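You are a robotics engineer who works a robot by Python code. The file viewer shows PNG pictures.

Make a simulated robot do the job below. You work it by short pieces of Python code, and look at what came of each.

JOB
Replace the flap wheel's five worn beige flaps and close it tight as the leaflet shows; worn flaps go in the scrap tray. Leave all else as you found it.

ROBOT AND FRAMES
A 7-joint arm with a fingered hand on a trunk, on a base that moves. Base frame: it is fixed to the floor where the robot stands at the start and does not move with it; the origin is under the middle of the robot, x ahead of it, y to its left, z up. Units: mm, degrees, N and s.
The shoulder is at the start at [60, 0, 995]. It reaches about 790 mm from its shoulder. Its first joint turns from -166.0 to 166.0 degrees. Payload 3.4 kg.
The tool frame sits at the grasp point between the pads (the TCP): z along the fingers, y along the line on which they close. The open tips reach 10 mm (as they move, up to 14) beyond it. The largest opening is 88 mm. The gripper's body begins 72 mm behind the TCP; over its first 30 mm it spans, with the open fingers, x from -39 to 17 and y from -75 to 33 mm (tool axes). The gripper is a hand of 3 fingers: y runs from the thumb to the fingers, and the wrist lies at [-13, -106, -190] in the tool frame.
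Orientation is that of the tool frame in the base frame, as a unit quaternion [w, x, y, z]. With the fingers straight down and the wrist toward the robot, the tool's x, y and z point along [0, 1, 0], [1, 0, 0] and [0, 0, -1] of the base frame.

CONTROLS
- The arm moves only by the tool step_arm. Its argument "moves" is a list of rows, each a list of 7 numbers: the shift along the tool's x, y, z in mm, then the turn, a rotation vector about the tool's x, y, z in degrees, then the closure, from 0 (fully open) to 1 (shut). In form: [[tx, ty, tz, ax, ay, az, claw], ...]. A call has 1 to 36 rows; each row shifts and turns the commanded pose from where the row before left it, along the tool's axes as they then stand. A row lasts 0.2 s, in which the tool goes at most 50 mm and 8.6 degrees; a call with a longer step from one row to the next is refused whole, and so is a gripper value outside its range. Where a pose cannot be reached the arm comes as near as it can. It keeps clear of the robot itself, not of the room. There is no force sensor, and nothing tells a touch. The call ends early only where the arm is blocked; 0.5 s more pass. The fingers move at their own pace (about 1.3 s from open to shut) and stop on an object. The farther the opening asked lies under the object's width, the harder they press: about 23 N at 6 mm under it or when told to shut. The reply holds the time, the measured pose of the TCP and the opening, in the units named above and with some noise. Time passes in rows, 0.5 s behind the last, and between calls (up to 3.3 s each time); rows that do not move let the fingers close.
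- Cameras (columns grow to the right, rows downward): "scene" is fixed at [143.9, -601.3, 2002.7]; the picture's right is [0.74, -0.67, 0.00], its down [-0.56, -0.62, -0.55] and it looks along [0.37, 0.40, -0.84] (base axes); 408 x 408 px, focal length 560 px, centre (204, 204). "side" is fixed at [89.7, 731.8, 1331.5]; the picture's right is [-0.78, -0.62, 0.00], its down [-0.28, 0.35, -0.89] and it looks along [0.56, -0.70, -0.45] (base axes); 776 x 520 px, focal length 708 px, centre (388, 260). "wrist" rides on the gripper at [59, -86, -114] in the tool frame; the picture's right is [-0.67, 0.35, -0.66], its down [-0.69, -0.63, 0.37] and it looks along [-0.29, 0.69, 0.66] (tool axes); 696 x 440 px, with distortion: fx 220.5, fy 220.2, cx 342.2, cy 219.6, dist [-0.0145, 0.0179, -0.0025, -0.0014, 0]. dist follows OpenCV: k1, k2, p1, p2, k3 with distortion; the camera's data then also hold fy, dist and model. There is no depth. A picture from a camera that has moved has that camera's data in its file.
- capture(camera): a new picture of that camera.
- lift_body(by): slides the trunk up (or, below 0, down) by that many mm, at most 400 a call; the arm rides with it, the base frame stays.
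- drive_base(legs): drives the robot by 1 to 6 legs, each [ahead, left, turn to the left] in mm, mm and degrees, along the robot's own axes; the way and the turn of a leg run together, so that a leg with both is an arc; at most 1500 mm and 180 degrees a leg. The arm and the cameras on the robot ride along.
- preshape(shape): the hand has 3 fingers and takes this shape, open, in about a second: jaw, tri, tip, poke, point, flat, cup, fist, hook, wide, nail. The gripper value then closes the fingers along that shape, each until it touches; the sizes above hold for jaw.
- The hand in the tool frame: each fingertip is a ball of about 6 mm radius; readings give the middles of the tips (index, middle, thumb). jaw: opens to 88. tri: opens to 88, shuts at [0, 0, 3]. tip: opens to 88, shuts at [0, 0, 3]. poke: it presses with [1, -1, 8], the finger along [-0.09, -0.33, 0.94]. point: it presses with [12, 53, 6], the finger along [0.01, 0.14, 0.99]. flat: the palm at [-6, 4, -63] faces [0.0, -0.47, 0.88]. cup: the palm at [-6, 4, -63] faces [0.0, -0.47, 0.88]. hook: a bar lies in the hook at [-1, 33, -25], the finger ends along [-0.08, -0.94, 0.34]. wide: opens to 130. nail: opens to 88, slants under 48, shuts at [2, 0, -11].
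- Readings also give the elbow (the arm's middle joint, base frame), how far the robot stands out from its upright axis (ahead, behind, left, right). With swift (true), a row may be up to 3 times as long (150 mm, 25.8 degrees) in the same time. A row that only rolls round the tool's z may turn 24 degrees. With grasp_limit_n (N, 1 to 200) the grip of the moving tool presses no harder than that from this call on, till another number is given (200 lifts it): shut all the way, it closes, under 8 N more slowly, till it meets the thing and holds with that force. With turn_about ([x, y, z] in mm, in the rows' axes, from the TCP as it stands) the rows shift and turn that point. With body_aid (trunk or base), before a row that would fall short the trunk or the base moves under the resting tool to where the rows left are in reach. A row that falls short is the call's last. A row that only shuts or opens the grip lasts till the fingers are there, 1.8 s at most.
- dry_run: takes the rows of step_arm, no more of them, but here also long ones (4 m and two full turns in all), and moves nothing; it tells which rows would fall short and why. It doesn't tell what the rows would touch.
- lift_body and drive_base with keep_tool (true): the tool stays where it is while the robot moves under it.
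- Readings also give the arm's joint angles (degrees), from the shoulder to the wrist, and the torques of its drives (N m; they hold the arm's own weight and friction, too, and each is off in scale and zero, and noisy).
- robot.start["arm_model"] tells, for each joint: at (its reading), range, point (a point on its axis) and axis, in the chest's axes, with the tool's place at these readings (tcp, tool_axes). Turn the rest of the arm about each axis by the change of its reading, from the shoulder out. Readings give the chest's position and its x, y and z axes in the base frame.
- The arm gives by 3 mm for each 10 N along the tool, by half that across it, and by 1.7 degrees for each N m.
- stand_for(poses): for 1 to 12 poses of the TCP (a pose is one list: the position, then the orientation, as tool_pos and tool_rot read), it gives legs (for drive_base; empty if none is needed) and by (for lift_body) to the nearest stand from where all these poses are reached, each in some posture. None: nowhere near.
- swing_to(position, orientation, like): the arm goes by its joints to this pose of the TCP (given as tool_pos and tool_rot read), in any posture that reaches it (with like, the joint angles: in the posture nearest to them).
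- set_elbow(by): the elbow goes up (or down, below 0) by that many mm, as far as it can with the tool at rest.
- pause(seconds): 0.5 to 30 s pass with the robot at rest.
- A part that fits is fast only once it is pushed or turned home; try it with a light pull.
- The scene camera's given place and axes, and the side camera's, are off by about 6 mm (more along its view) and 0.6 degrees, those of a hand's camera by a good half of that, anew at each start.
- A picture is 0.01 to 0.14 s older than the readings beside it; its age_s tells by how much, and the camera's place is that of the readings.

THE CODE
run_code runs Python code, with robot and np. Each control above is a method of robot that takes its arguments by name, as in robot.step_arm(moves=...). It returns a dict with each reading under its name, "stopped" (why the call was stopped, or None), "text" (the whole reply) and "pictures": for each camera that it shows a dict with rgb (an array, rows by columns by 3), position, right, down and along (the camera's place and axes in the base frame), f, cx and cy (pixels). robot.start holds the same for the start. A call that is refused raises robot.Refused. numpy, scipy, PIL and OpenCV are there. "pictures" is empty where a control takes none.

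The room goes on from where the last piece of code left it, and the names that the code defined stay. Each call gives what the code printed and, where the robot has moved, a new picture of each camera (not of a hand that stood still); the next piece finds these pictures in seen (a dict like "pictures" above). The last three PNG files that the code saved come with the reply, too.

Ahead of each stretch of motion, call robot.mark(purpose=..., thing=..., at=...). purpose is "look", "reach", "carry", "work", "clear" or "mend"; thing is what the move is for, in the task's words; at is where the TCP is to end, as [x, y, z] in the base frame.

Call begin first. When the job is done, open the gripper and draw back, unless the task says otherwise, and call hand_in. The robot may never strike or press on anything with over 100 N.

Request:
begin()

```text
The code runs in /workdir/runs/start0.
time: 0.0
tool_pos: [393.6, -301.8, 1049.0]
tool_rot: [0.0, 0.706, 0.708, 0.0]
grip_width: 87.4
shape: jaw
fingertips: [[5.4, 48.3, 2.5], [-8.8, 49.4, 3.0], [0.4, -49.8, 0.7]]
joint angles: [17.6, 12.0, -42.1, 88.5, 42.8, 66.4, -69.8]
joint torques: [-0.36, -7.31, -1.19, -4.97, 0.25, -0.13, 0.09]
elbow: [128.7, -44.8, 1246.1]
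trunk travel left (down, up): [-468.0, 122.0]
robot x, y, heading: [-2.9, -1.7, 0.2]
stands out: [457.0, 245.0, 238.0, 360.0]
chest position: [0.7, 0.7, 993.7]
chest axes: [[1.0, 0.0, 0.0005], [0.0, 1.0, -0.0001], [-0.0005, 0.0001, 1.0]]
at 0 s; pictures: scene, wrist, side
```

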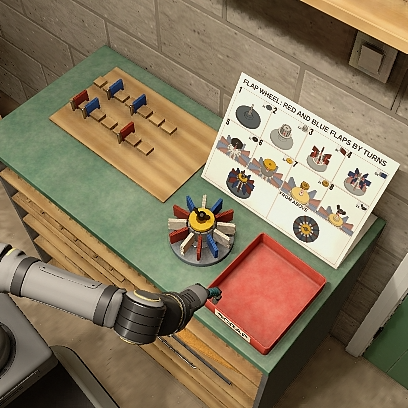

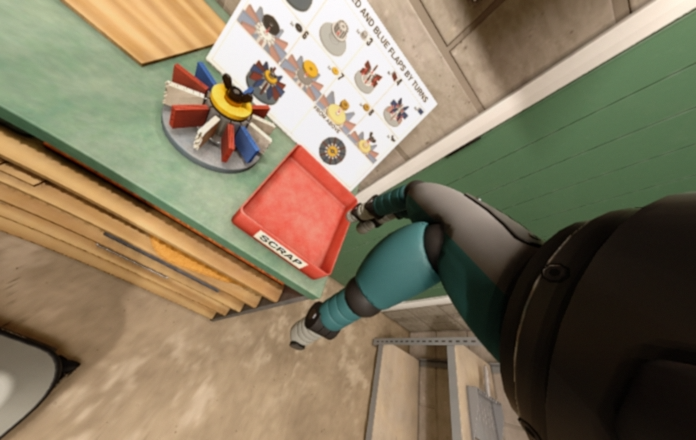

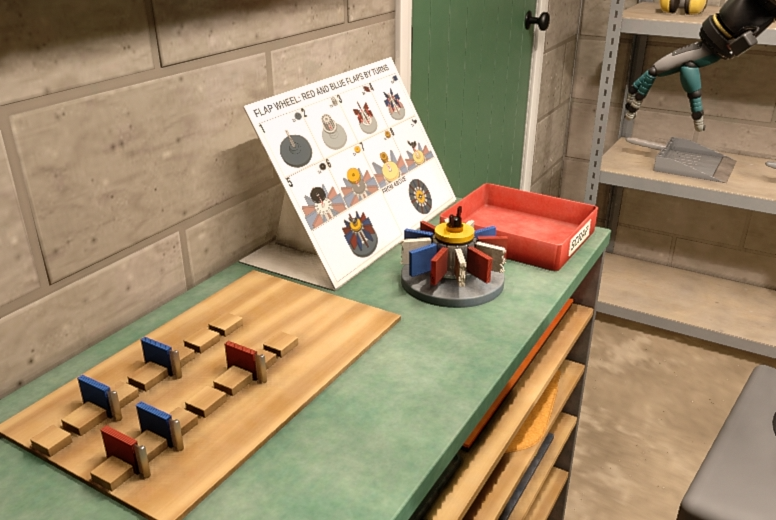

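```python
import numpy as np, cv2
from PIL import Image
S=robot.start
print(S.keys())
for k,p in S['pictures'].items():
    print(k,{a:(b if a!='rgb' else b.shape) for a,b in p.items()})
print(S['arm_model'])
def crop(p,x0,y0,x1,y1,s,name):
    im=p['rgb'] if isinstance(p,dict) else p
    c=cv2.resize(im[y0:y1,x0:x1],None,fx=s,fy=s,interpolation=cv2.INTER_CUBIC)
    Image.fromarray(c).save(name)
P=S['pictures']
crop(P['side'],235,45,470,295,5,'a.png')
crop(P['scene'],195,65,405,275,6,'b.png')
crop(P['wrist'],150,0,450,200,5,'c.png')
```

```text
dict_keys(['stopped', 'text', 'time', 'tool_pos', 'tool_rot', 'grip_width', 'shape', 'fingertips', 'joint angles', 'joint torques', 'elbow', 'trunk travel left (down, up)', 'robot x, y, heading', 'stands out', 'chest position', 'chest axes', 'pictures', 'arm_model'])
scene {'position': array([ 143.9, -601.3, 2002.7]), 'right': array([ 0.7415, -0.6709,  0.    ]), 'down': array([-0.5622, -0.6214, -0.5457]), 'along': array([ 0.3661,  0.4047, -0.838 ]), 'f': 560.5, 'cx': 204.0, 'cy': 204.0, 'age_s': 0.095, 'rgb': (408, 408, 3)}
wrist {'position': array([ 307.3, -243. , 1162.3]), 'right': array([ 0.3482, -0.6686,  0.657 ]), 'down': array([-0.6289, -0.6864, -0.3651]), 'along': array([ 0.6951, -0.286 , -0.6596]), 'f': 220.5, 'cx': 342.2, 'cy': 219.6, 'fy': 220.2, 'dist': array([-0.0145,  0.0179, -0.0025, -0.0014,  0.    ]), 'model': 'radial', 'age_s': 0.106, 'rgb': (440, 696, 3)}
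side {'position': array([  89.7,  731.8, 1331.5]), 'right': array([-0.7835, -0.6214,  0.    ]), 'down': array([-0.2795,  0.3524, -0.8931]), 'along': array([ 0.555 , -0.6997, -0.4498]), 'f': 708.3, 'cx': 388.0, 'cy': 260.0, 'age_s': 0.08, 'rgb': (520, 776, 3)}
{'at': [17.64, 11.99, -42.11, 88.46, 42.78, 66.45, -69.76], 'range': [[-164.0, 164.0], [-84.0, 118.0], [-147.0, 147.0], [2.0, 147.0], [-164.0, 164.0], [-115.0, 115.0], [-172.0, 172.0]], 'point': [[60.4, -0.1, -153.2], [60.5, -0.1, 0.3], [76.0, -5.0, 76.7], [128.9, -45.9, 249.7], [184.3, -132.8, 270.6], [288.5, -314.5, 243.5], [330.6, -314.5, 187.6]], 'axis': [[-0.0005, 0.0001, -1.0], [0.303, 0.953, -0.0001], [0.1985, -0.063, 0.9781], [0.8498, 0.5083, -0.1397], [0.4935, -0.8602, -0.1282], [0.7496, 0.346, 0.5643], [0.6015, -0.0004, -0.7988]], 'slides': [False, False, False, False, False, False, False], 'tcp': [394.4, -301.9, 53.7], 'tool_axes': [[0.0002, 1.0, -0.0004], [1.0, -0.0002, -0.0003], [-0.0003, -0.0004, -1.0]]}
at 0 s; pictures: a.png, b.png, c.png
```

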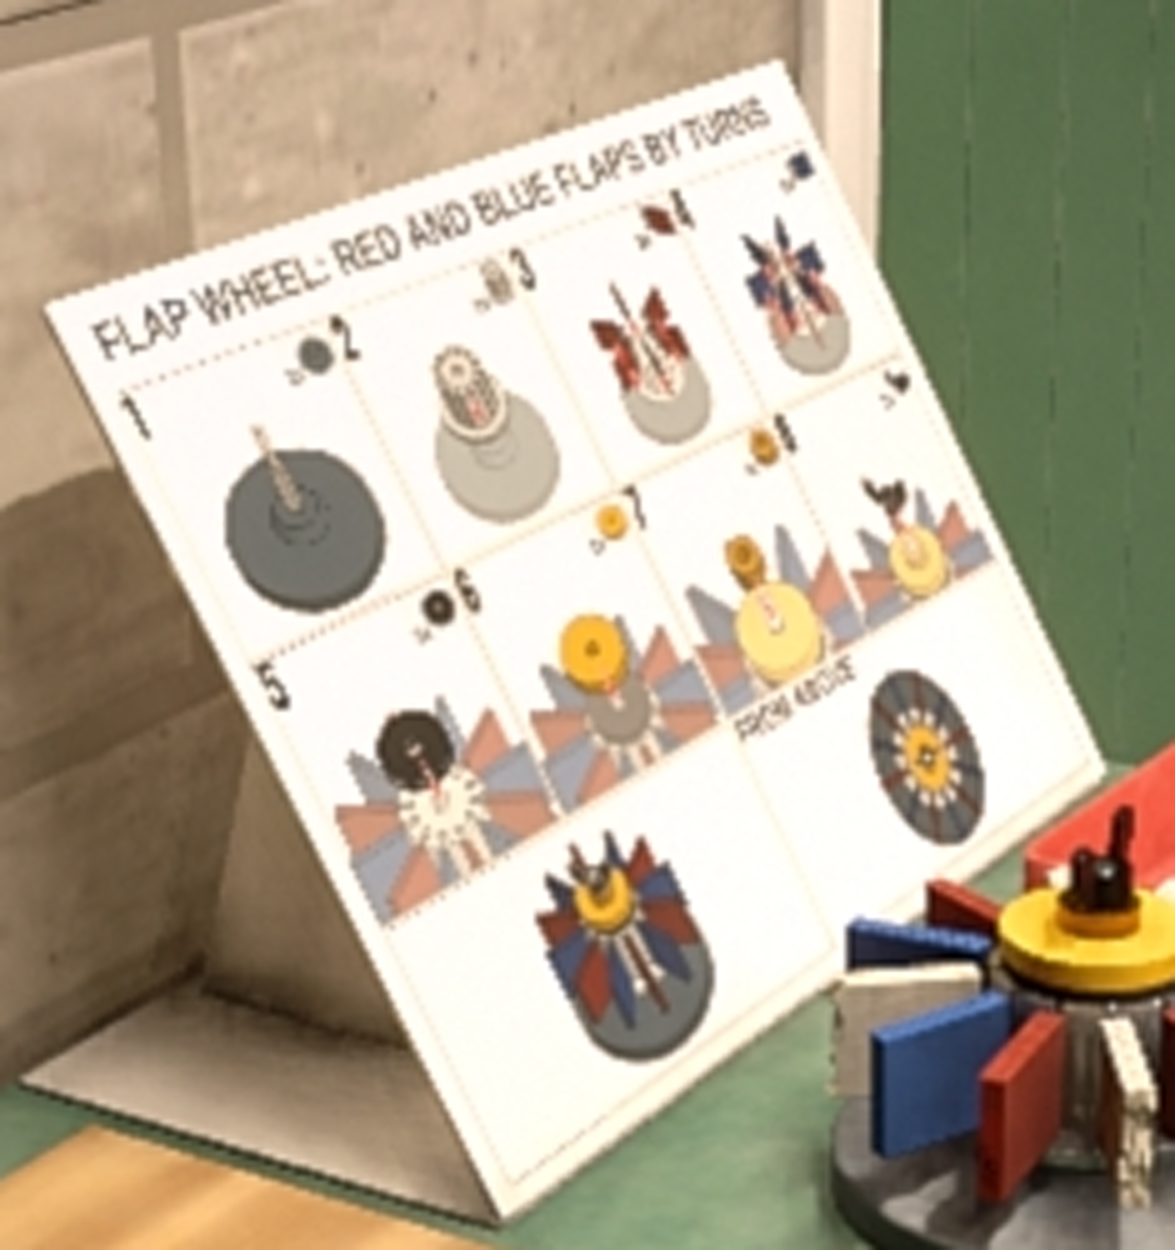

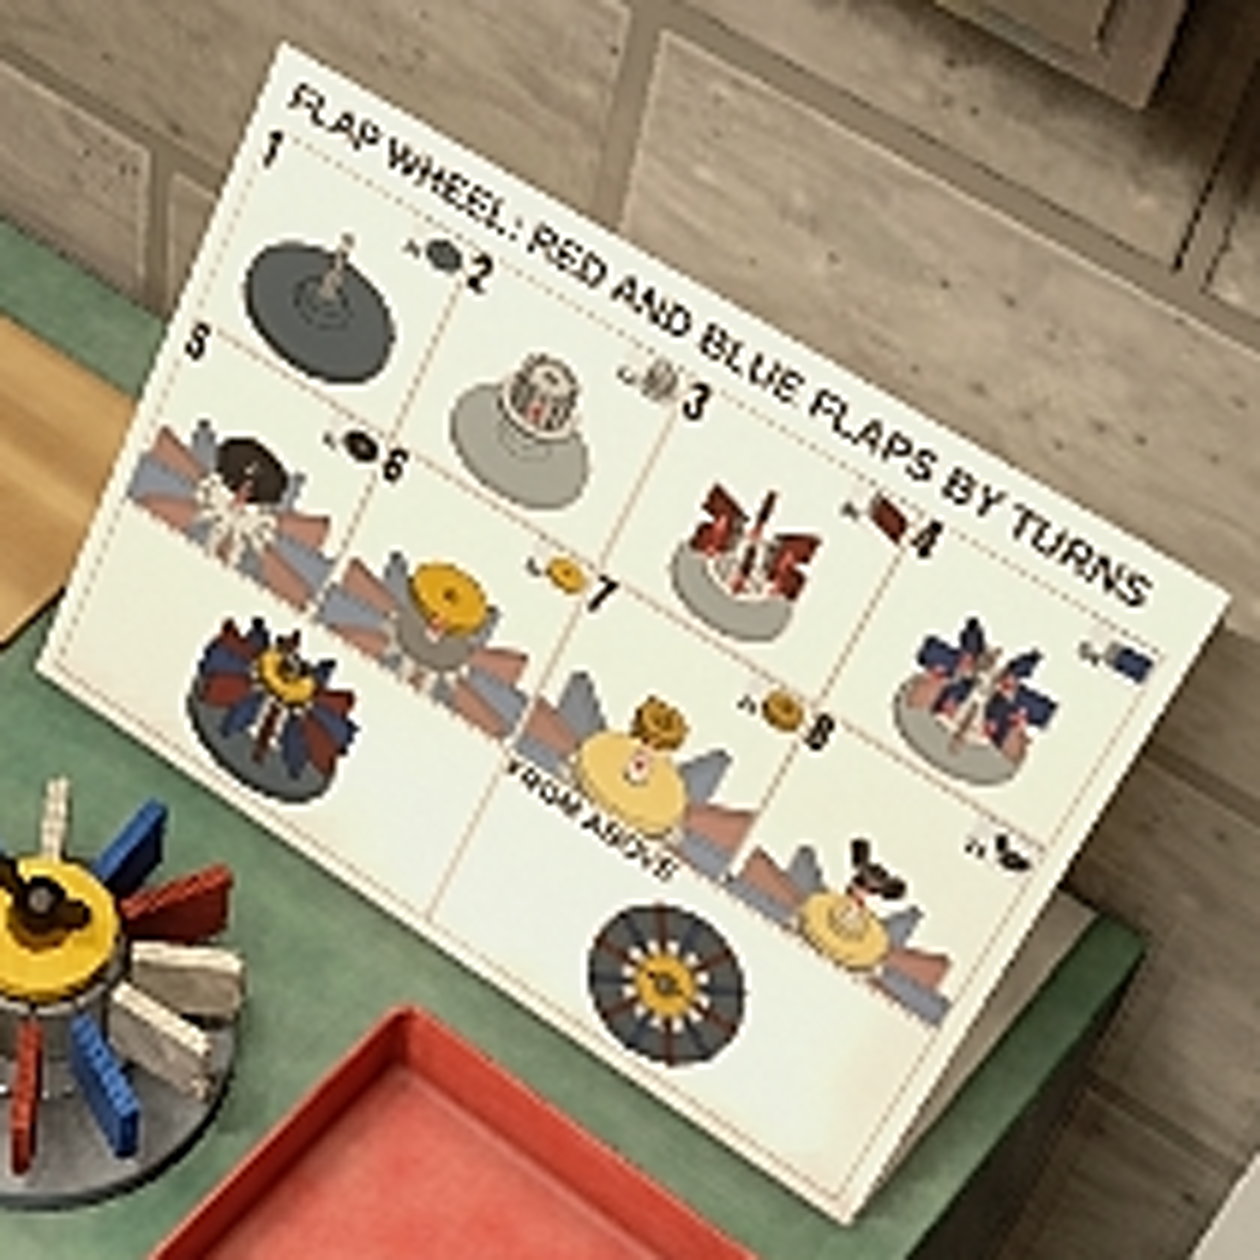

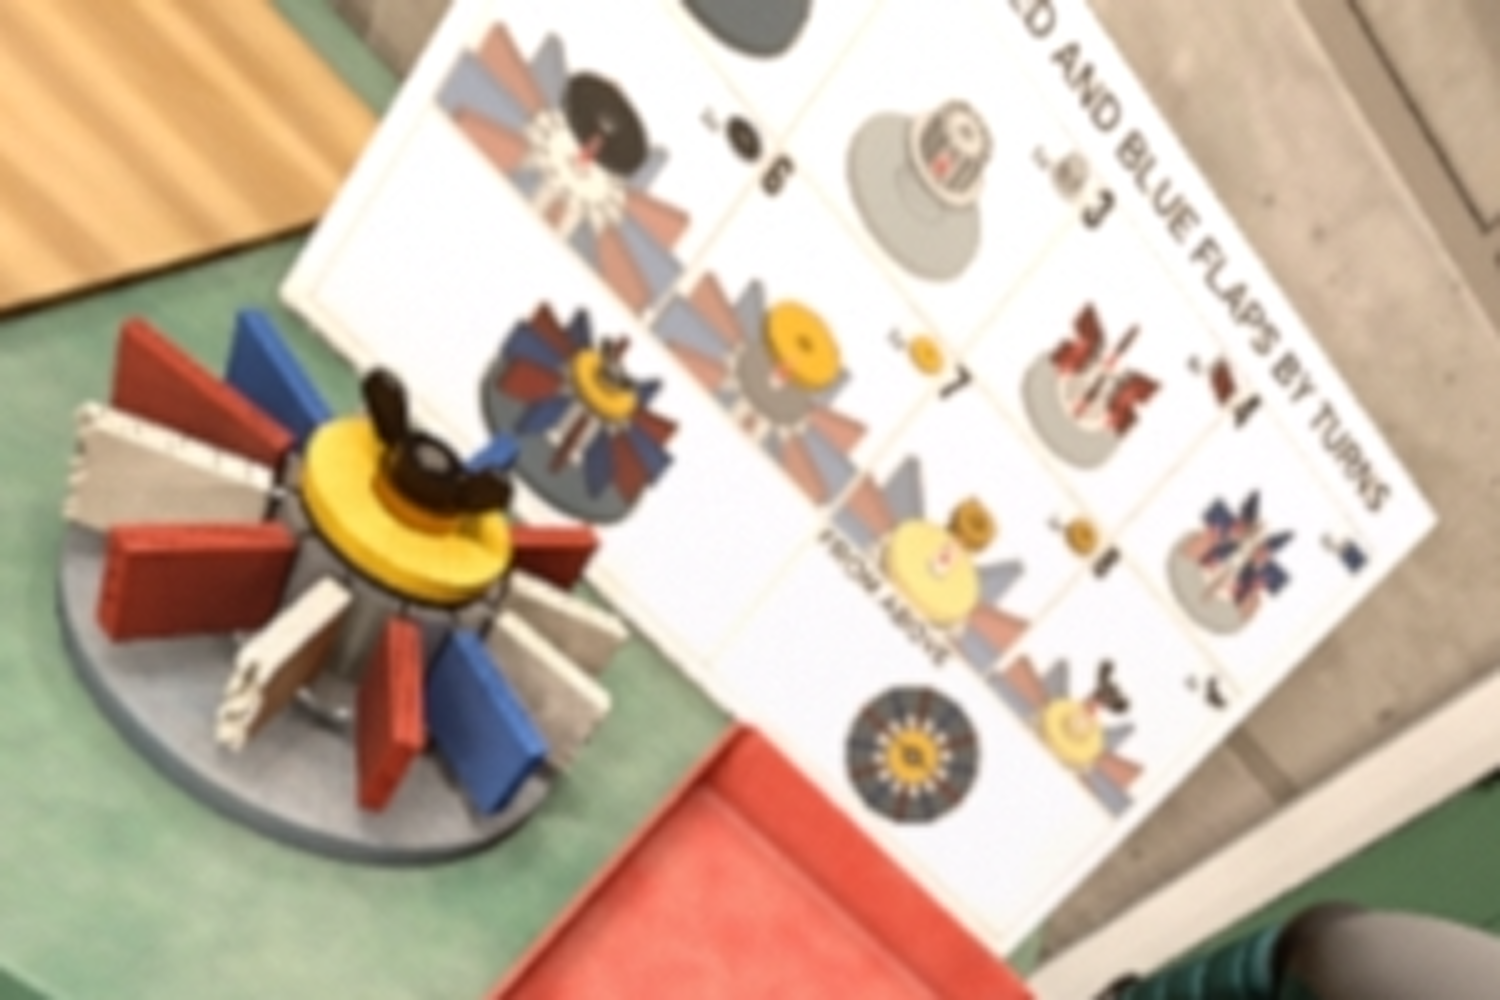

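```python
crop(P['side'],390,190,520,315,9,'a.png')
crop(P['scene'],155,180,250,275,12,'b.png')
crop(P['side'],20,290,320,500,5,'c.png')
```

```text
at 0 s; pictures: a.png, b.png, c.png
```

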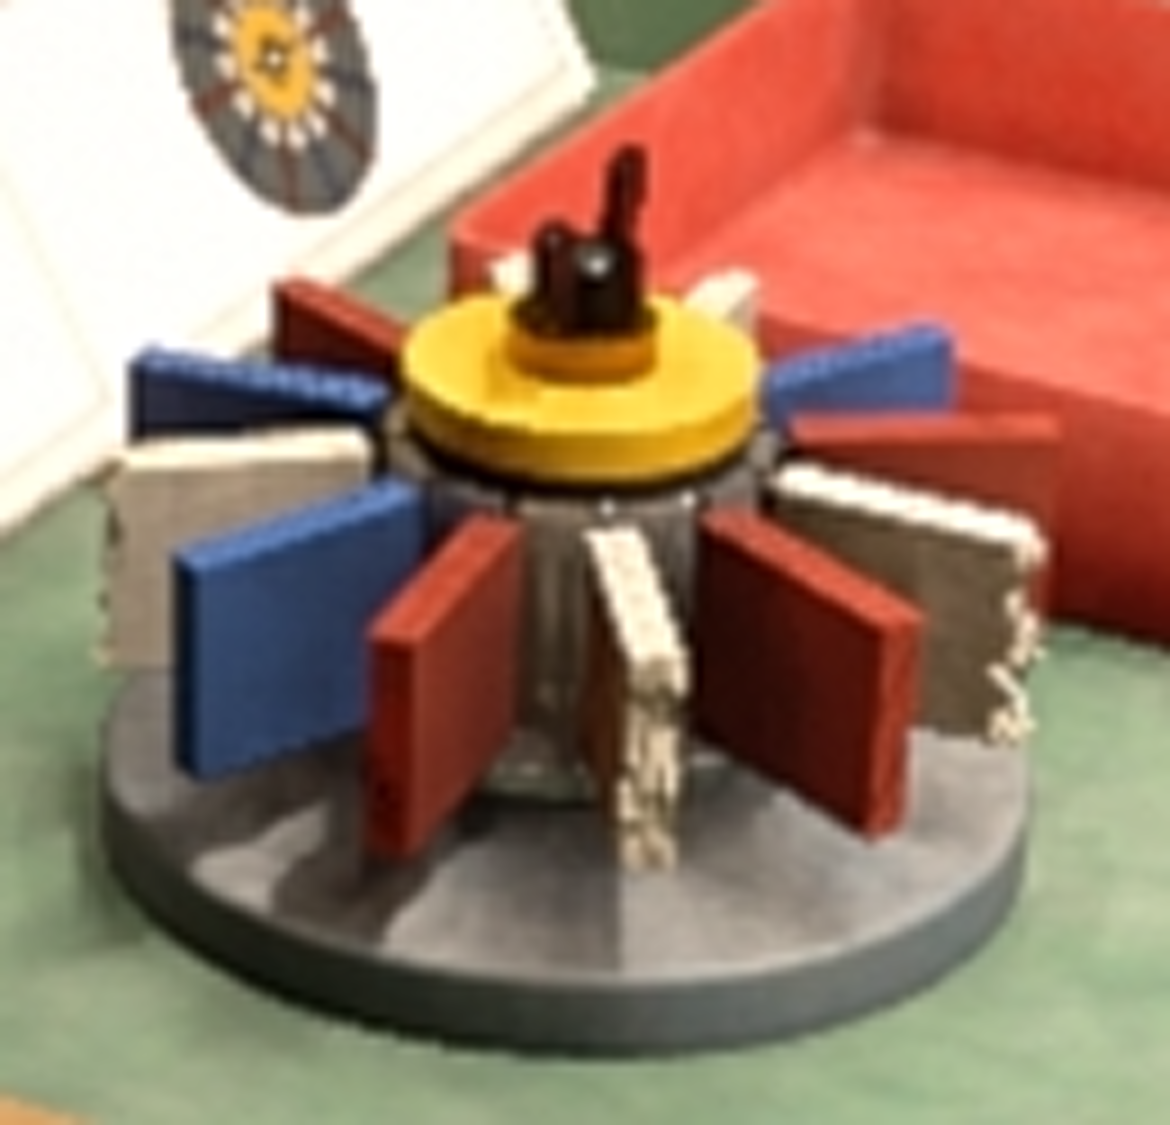

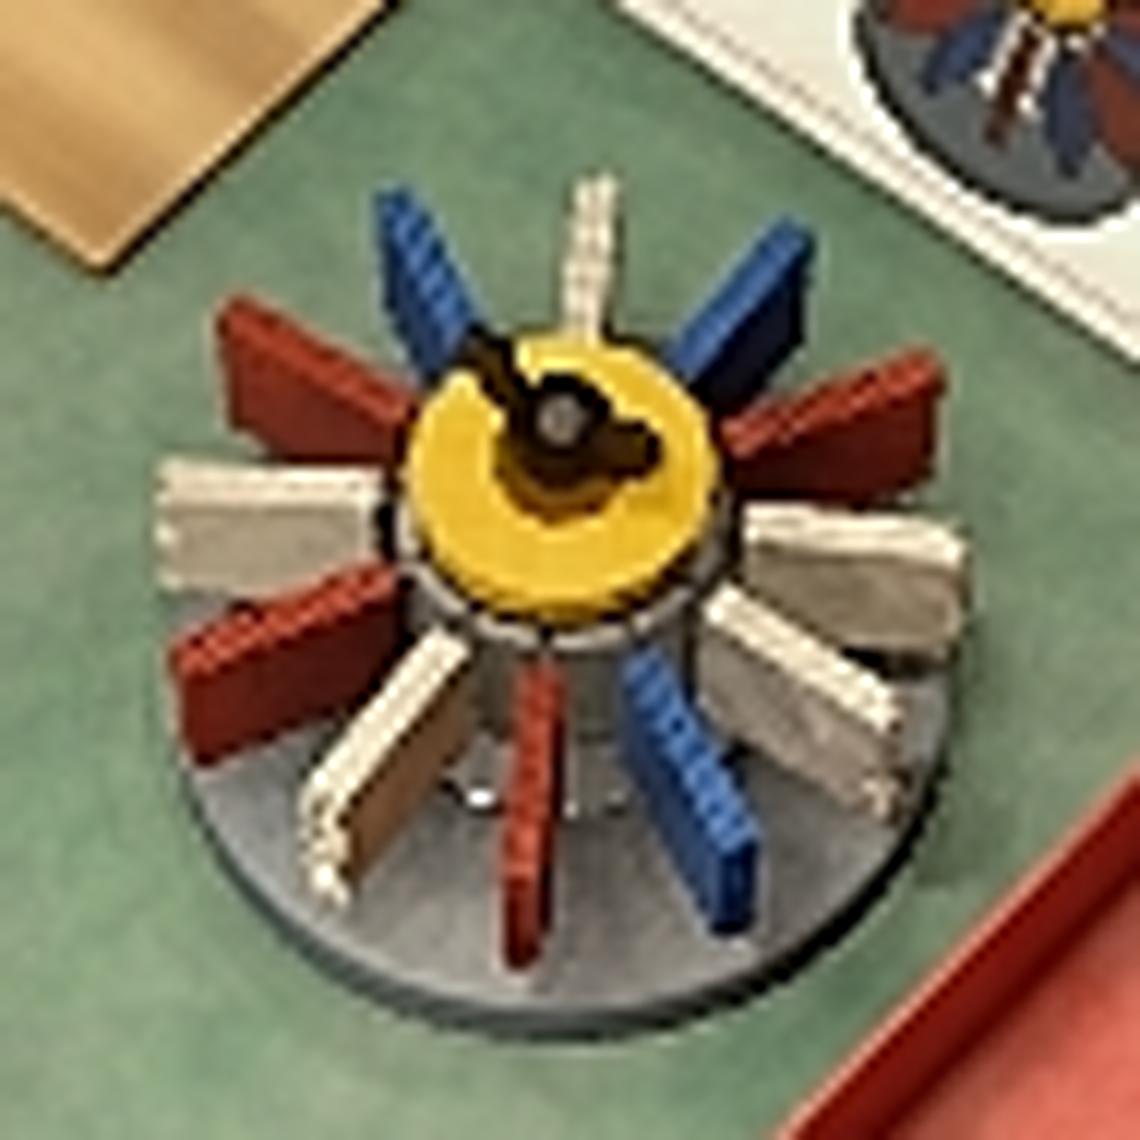

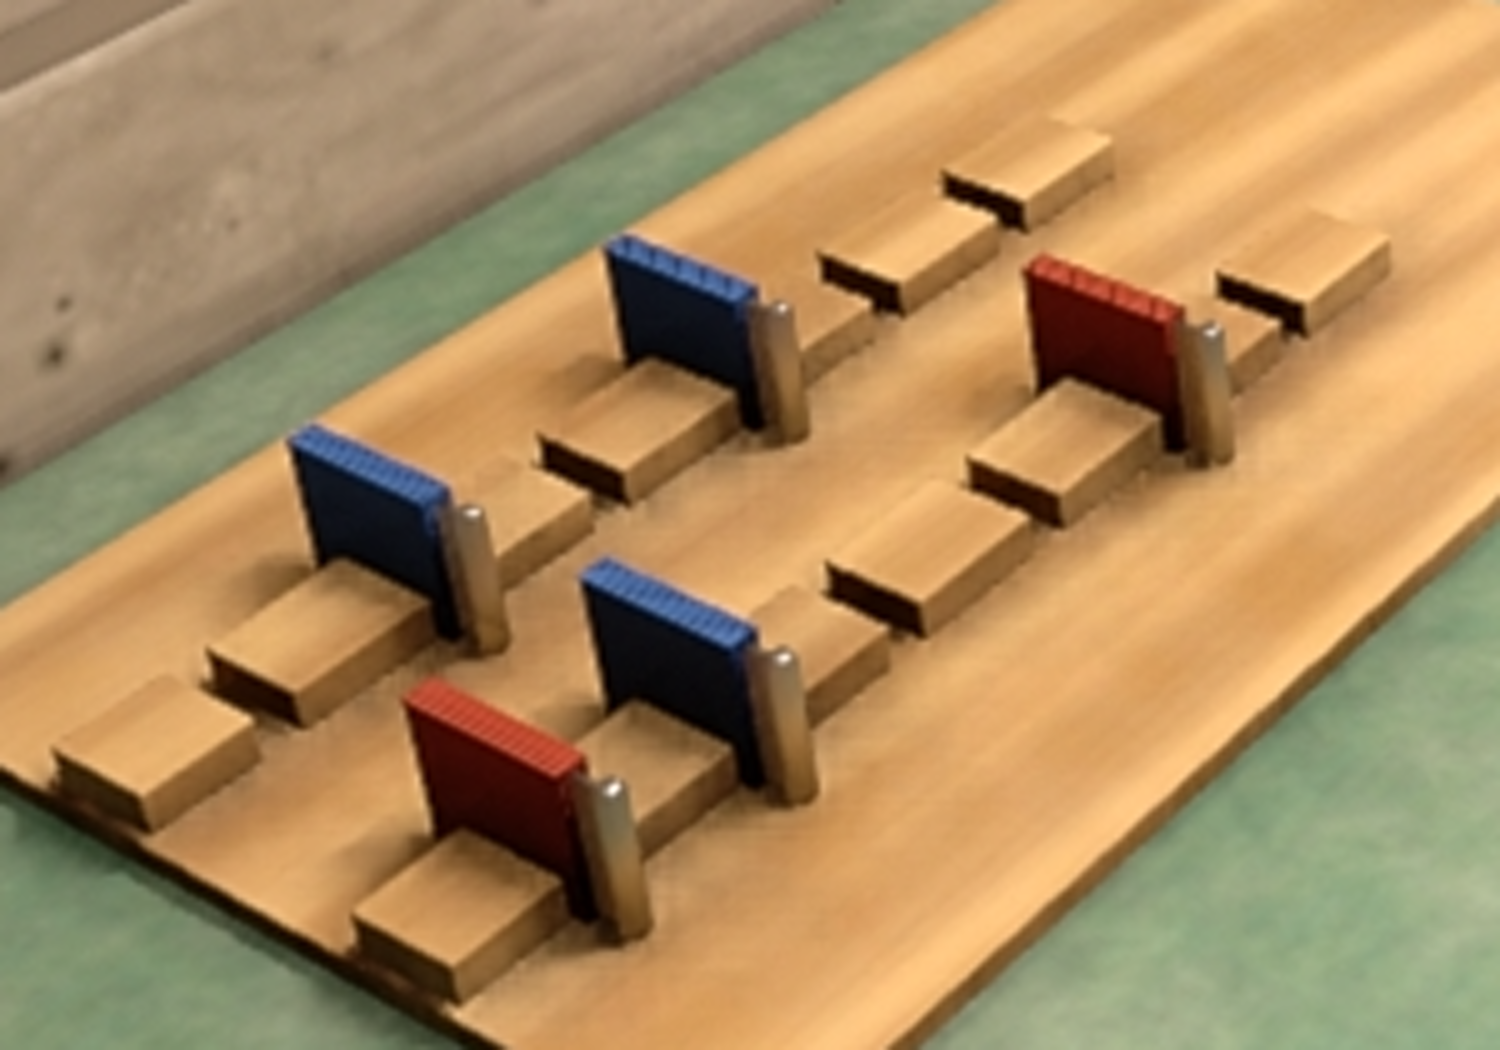

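```python
from scipy.spatial.transform import Rotation as Rot
from scipy.optimize import least_squares
def camR(p): 
    R=np.array([p['right'],p['down'],p['along']],float)
    u,s,vt=np.linalg.svd(R); return u@vt
def KD(p):
    K=np.array([[p['f'],0,p['cx']],[0,p.get('fy',p['f']),p['cy']],[0,0,1.]]); D=np.array(p.get('dist',np.zeros(5)),float); return K,D
def proj(p,X):
    X=np.atleast_2d(np.array(X,float)); K,D=KD(p); Xc=(X-p['position'])@camR(p).T
    x=Xc[:,0]/Xc[:,2]; y=Xc[:,1]/Xc[:,2]; r2=x*x+y*y
    k=1+D[0]*r2+D[1]*r2**2+D[4]*r2**3
    xd=x*k+2*D[2]*x*y+D[3]*(r2+2*x*x); yd=y*k+D[2]*(r2+2*y*y)+2*D[3]*x*y
    return np.c_[K[0,0]*xd+K[0,2],K[1,1]*yd+K[1,2]]
def ray(p,uv):
    K,D=KD(p); q=cv2.undistortPointsIter(np.array([[uv]],float),K,D,None,None,(3,50,1e-9))[0,0]
    d=camR(p).T@np.array([q[0],q[1],1]); return d/np.linalg.norm(d)
def onz(p,uv,z):
    d=ray(p,uv); return p['position']+d*(z-p['position'][2])/d[2]
def tri(obs):
    A=np.zeros((3,3));b=np.zeros(3)
    for p,uv in obs:
        d=ray(p,uv);M=np.eye(3)-np.outer(d,d);A+=M;b+=M@p['position']
    X=np.linalg.solve(A,b)
    return X,[np.round(proj(p,X)[0]-uv,2) for p,uv in obs]
def avg(cam,n=8):
    ps=[robot.capture(camera=cam)['pictures'][cam] for i in range(n)]
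    p=dict(ps[-1]); p['rgb']=np.mean([q['rgb'].astype(float) for q in ps],0).round().astype(np.uint8)
    for k in ['position','right','down','along']: p[k]=np.mean([q[k] for q in ps],0)
    return p
np.set_printoptions(precision=2,suppress=True,linewidth=160)
def gcrop(p,x0,y0,x1,y1,s,name,pts=None,step=10,gamma=1.0,lines=None):
    im=p['rgb'] if isinstance(p,dict) else p
    x0,y0,x1,y1=[int(round(v)) for v in (x0,y0,x1,y1)]
    x0=max(x0,0);y0=max(y0,0);x1=min(x1,im.shape[1]);y1=min(y1,im.shape[0])
    c=cv2.resize(im[y0:y1,x0:x1],None,fx=s,fy=s,interpolation=cv2.INTER_CUBIC)
    if gamma!=1: c=(255*(c/255.)**gamma).astype(np.uint8)
    c=np.ascontiguousarray(c)
    f=lambda u,v:(int(round((u-x0+.5)*s-.5)),int(round((v-y0+.5)*s-.5)))
    for u in range((x0//step+1)*step,x1,step):
        a=f(u,y0)[0]; cv2.line(c,(a,0),(a,8),(0,255,255),1); cv2.putText(c,str(u),(a-12,20),0,.4,(0,255,255),1)
    for v in range((y0//step+1)*step,y1,step):
        a=f(x0,v)[1]; cv2.line(c,(0,a),(8,a),(0,255,255),1); cv2.putText(c,str(v),(10,a+4),0,.4,(0,255,255),1)
    if pts is not None:
        for u,v in pts: cv2.circle(c,f(u,v),2,(0,255,0),-1)
    if lines is not None:
        for L in lines:
            cv2.polylines(c,[np.array([f(u,v) for u,v in L],np.int32)],False,(0,255,0),1,cv2.LINE_AA)
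    if name: Image.fromarray(c).save(name)
    return c
def un(x0,y0,s,u,v): return np.array([x0+(u+.5)/s-.5,y0+(v+.5)/s-.5])
sc0=avg('scene');sd0=avg('side');wr0=avg('wrist')
print(robot.capture(camera='scene')['text'])
print('spindle top',tri([(sc0,un(155,180,12,562,418)),(sd0,un(390,190,9,592,258)),(wr0,un(150,0,5,432,458))]))
print('spindle top',tri([(sc0,un(155,180,12,562,418)),(sd0,un(390,190,9,592,258))]))
gcrop(sc0,40,55,220,215,7,'a.png')
gcrop(sd0,390,190,520,315,9,'b.png',gamma=.7)
gcrop(wr0,150,50,290,180,9,'c.png',gamma=.7)
```

```text
taken
spindle top (array([606.5 , -92.24, 908.75]), [array([ 3.28, -1.45]), array([4.71, 3.26]), array([-2.57, -4.21])])
spindle top (array([604.65, -87.67, 911.61]), [array([ 1.36, -2.9 ]), array([4.15, 2.77])])
at 0 s; pictures: a.png, b.png, c.png
```

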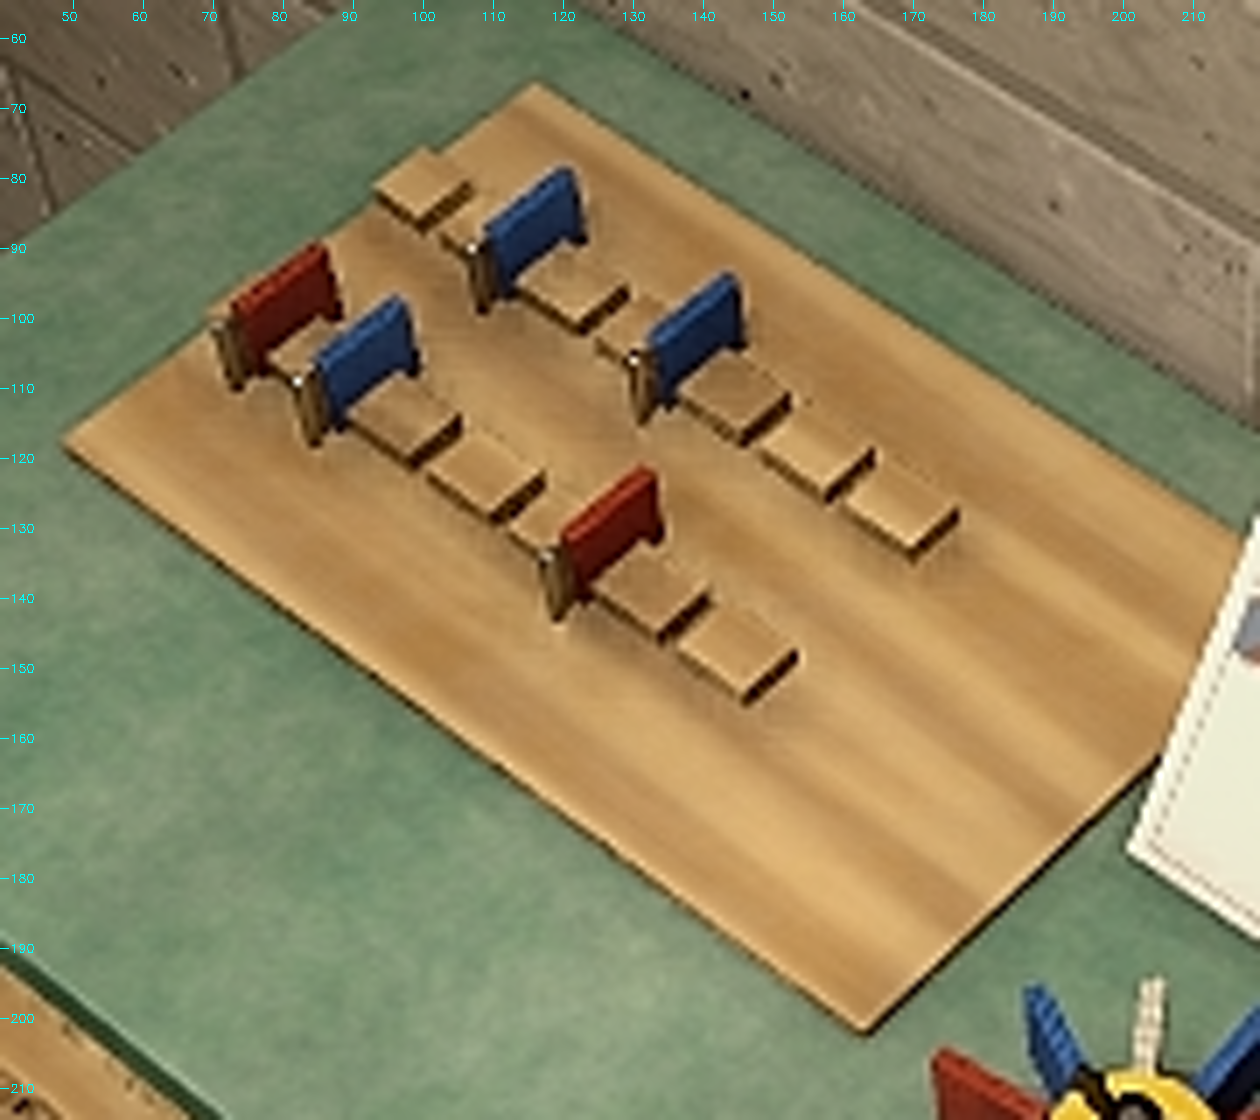

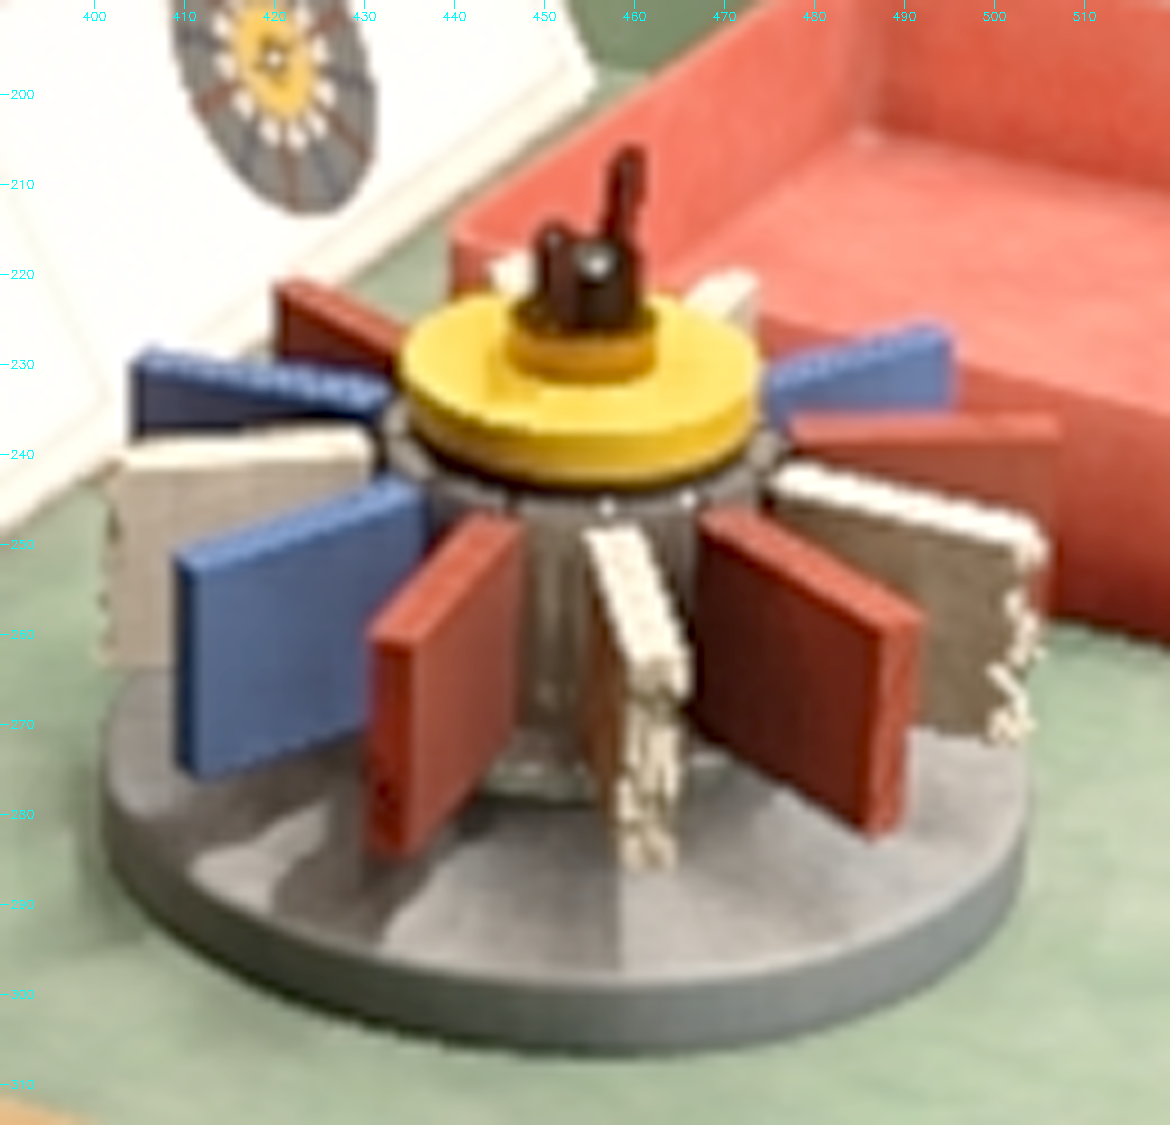

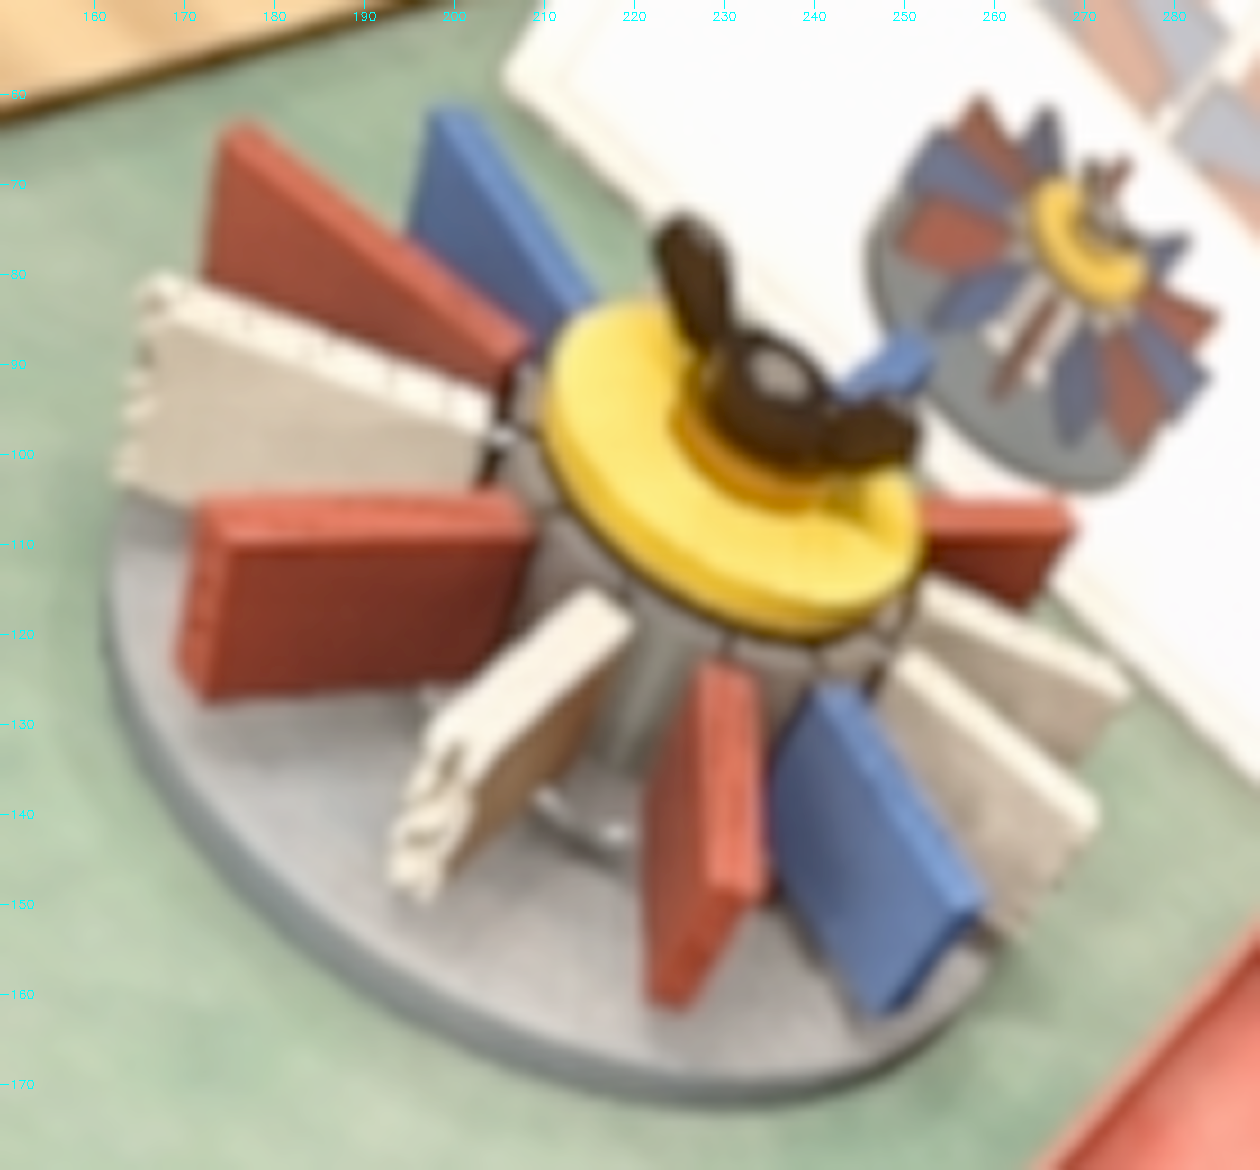

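```python
gcrop(sc0,170,200,400,390,6,'a.png')
gcrop(sd0,430,160,630,290,7,'b.png')
gcrop(wr0,200,130,400,360,6,'c.png')
```

```text
at 0 s; pictures: a.png, b.png, c.png
```

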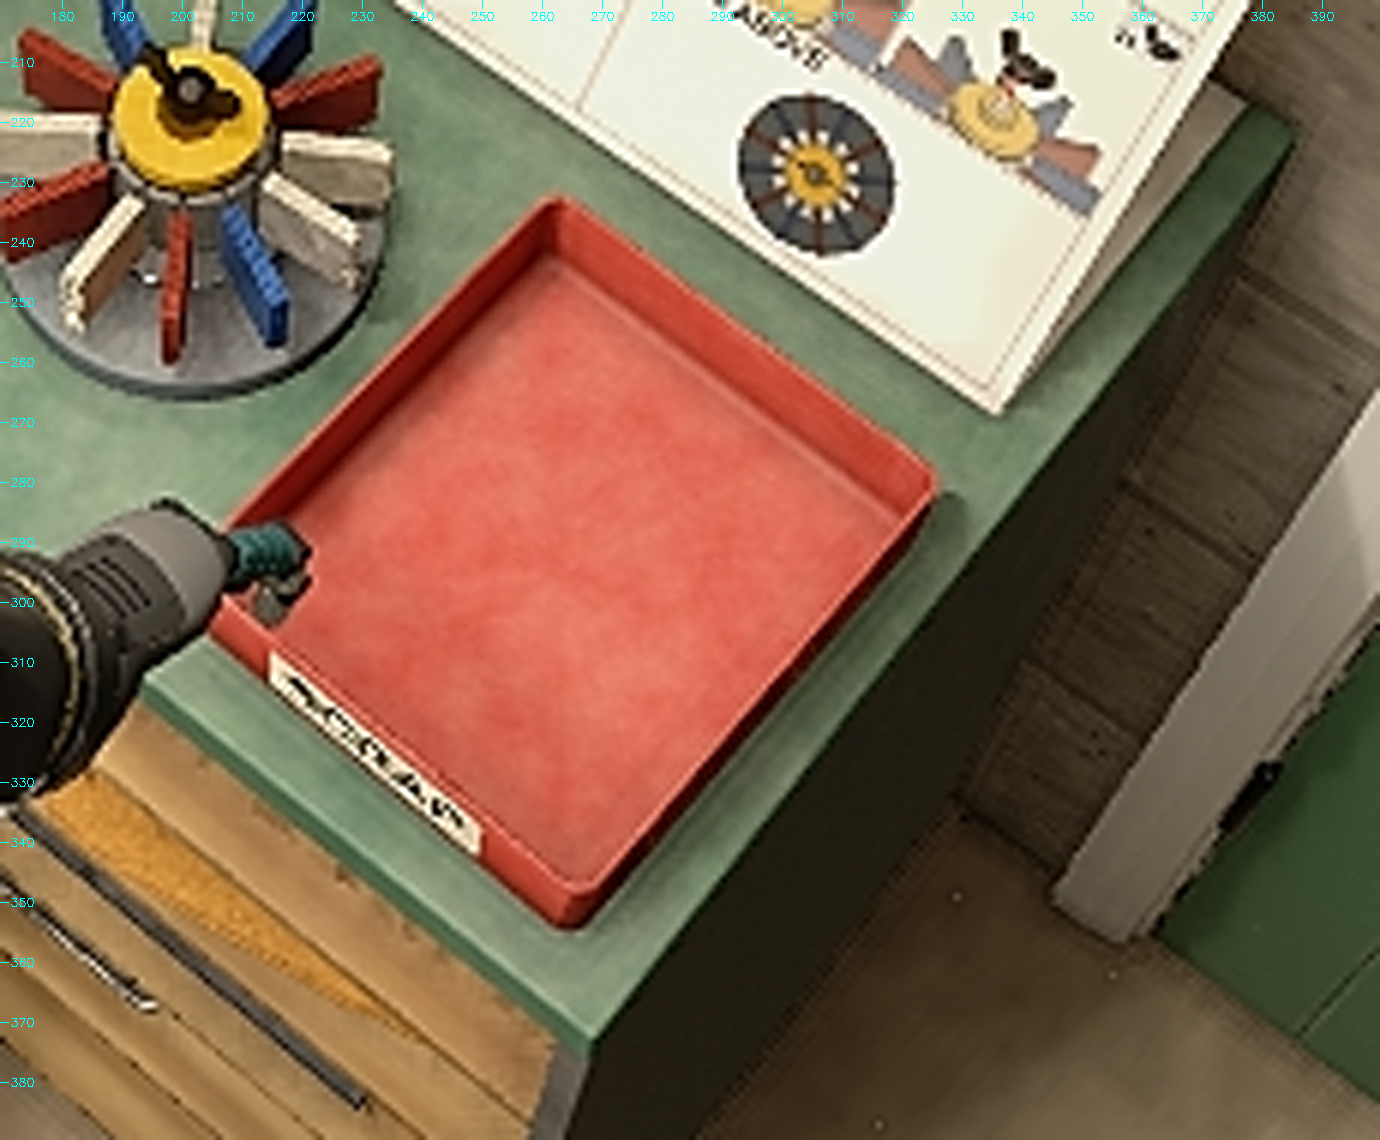

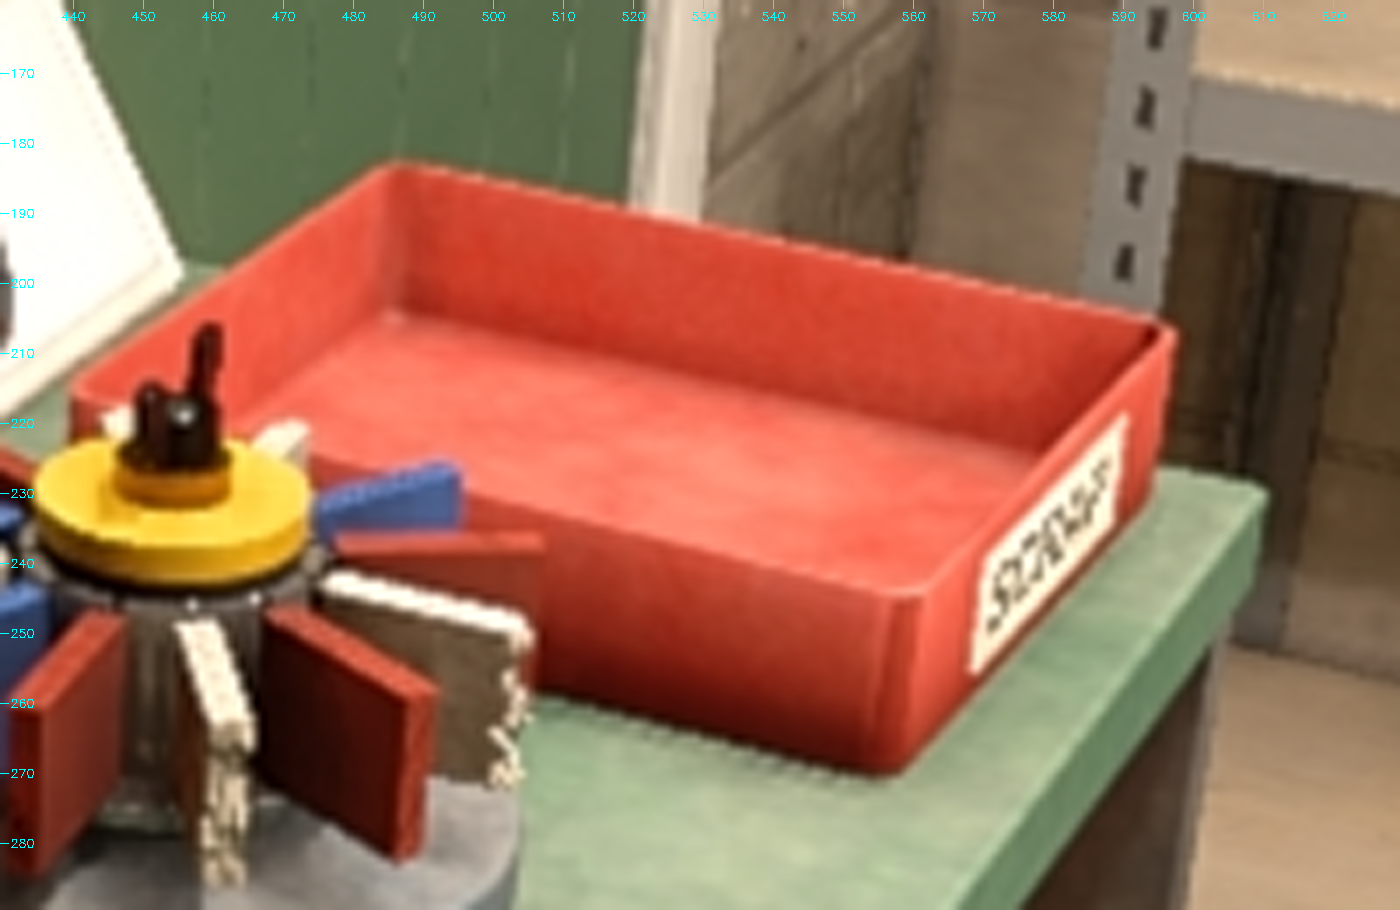

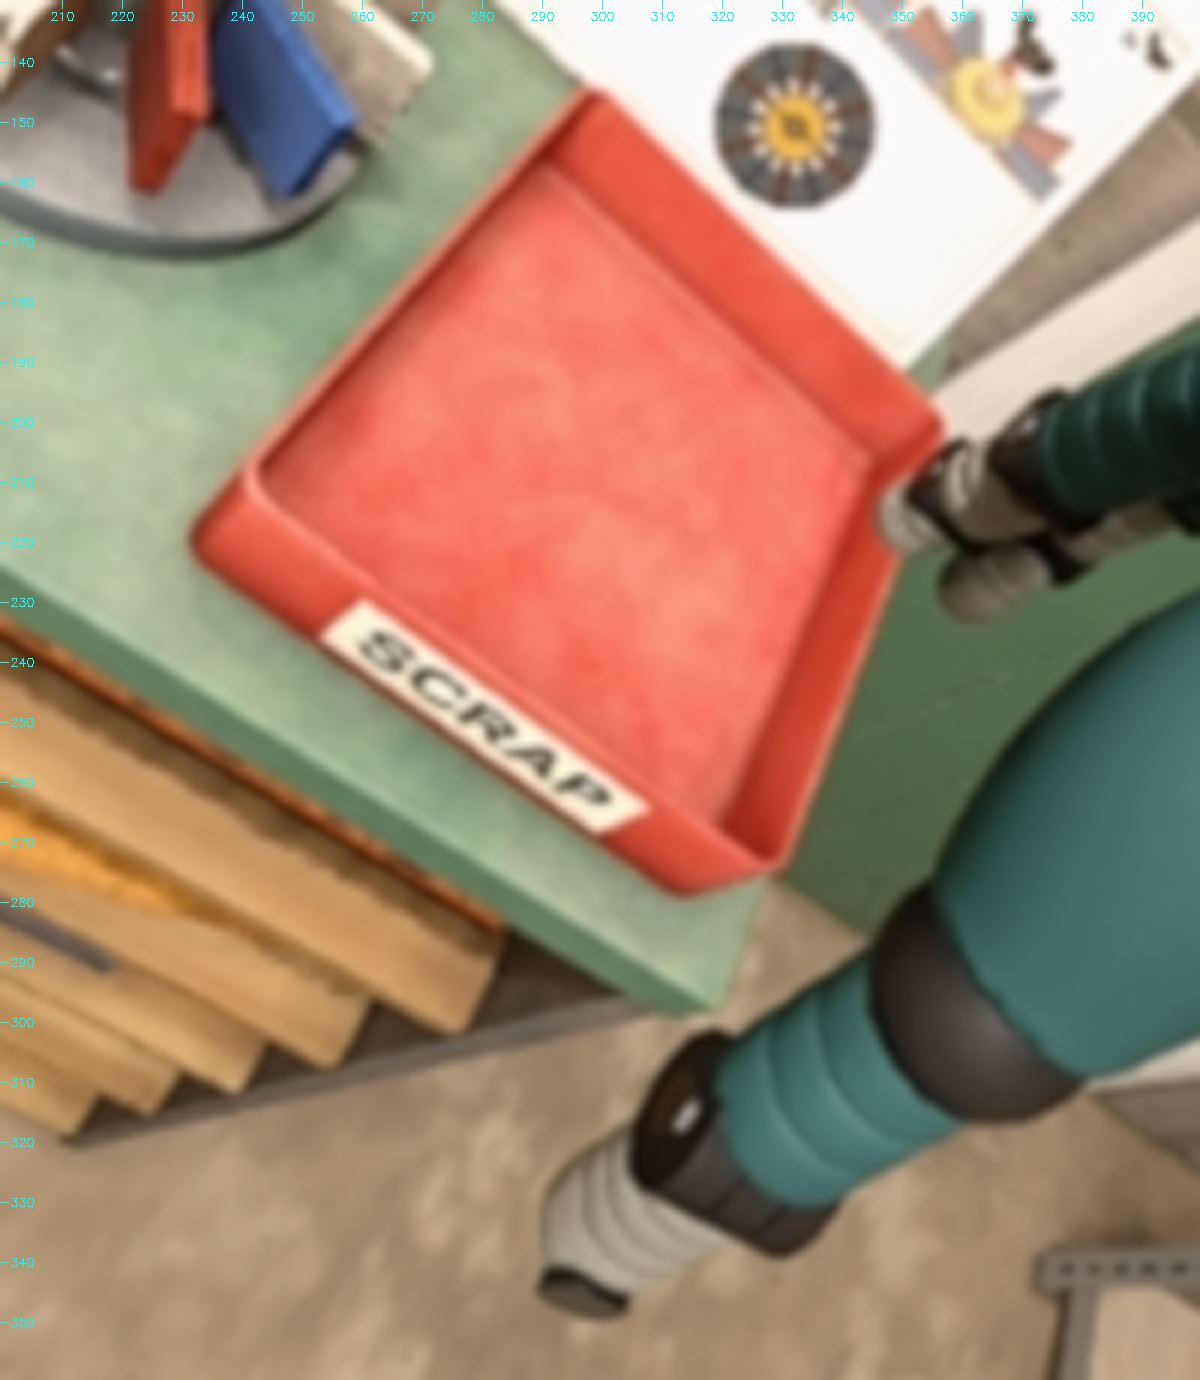

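```python
def Rq(q): return Rot.from_quat([q[1],q[2],q[3],q[0]]).as_matrix()
def qR(R):
    q=Rot.from_matrix(R).as_quat(); return [q[3],q[0],q[1],q[2]]
tp=np.array(S['tool_pos']);tR=Rq(S['tool_rot'])
tips=np.array([tp+tR@np.array(t) for t in S['fingertips']]);print(tips)
gcrop(sd0,600,0,776,150,7,'a.png',pts=proj(sd0,tips),gamma=.7)
gcrop(sd0,0,240,420,520,3,'b.png',step=20)
gcrop(wr0,0,0,460,200,3,'c.png',step=20)
print(proj(wr0,tips),proj(sc0,tips),proj(sd0,tips))
```

```text
[[ 441.88 -296.26 1046.5 ]
 [ 443.02 -310.46 1046.  ]
 [ 343.8  -301.54 1048.3 ]]
[[349.83 212.7 ]
 [360.68 223.54]
 [298.99 329.4 ]] [[212.85 293.31]
 [218.55 298.34]
 [174.2  329.24]] [[634.45 119.97]
 [637.26 118.13]
 [704.51 129.8 ]]
at 0 s; pictures: a.png, b.png, c.png
```

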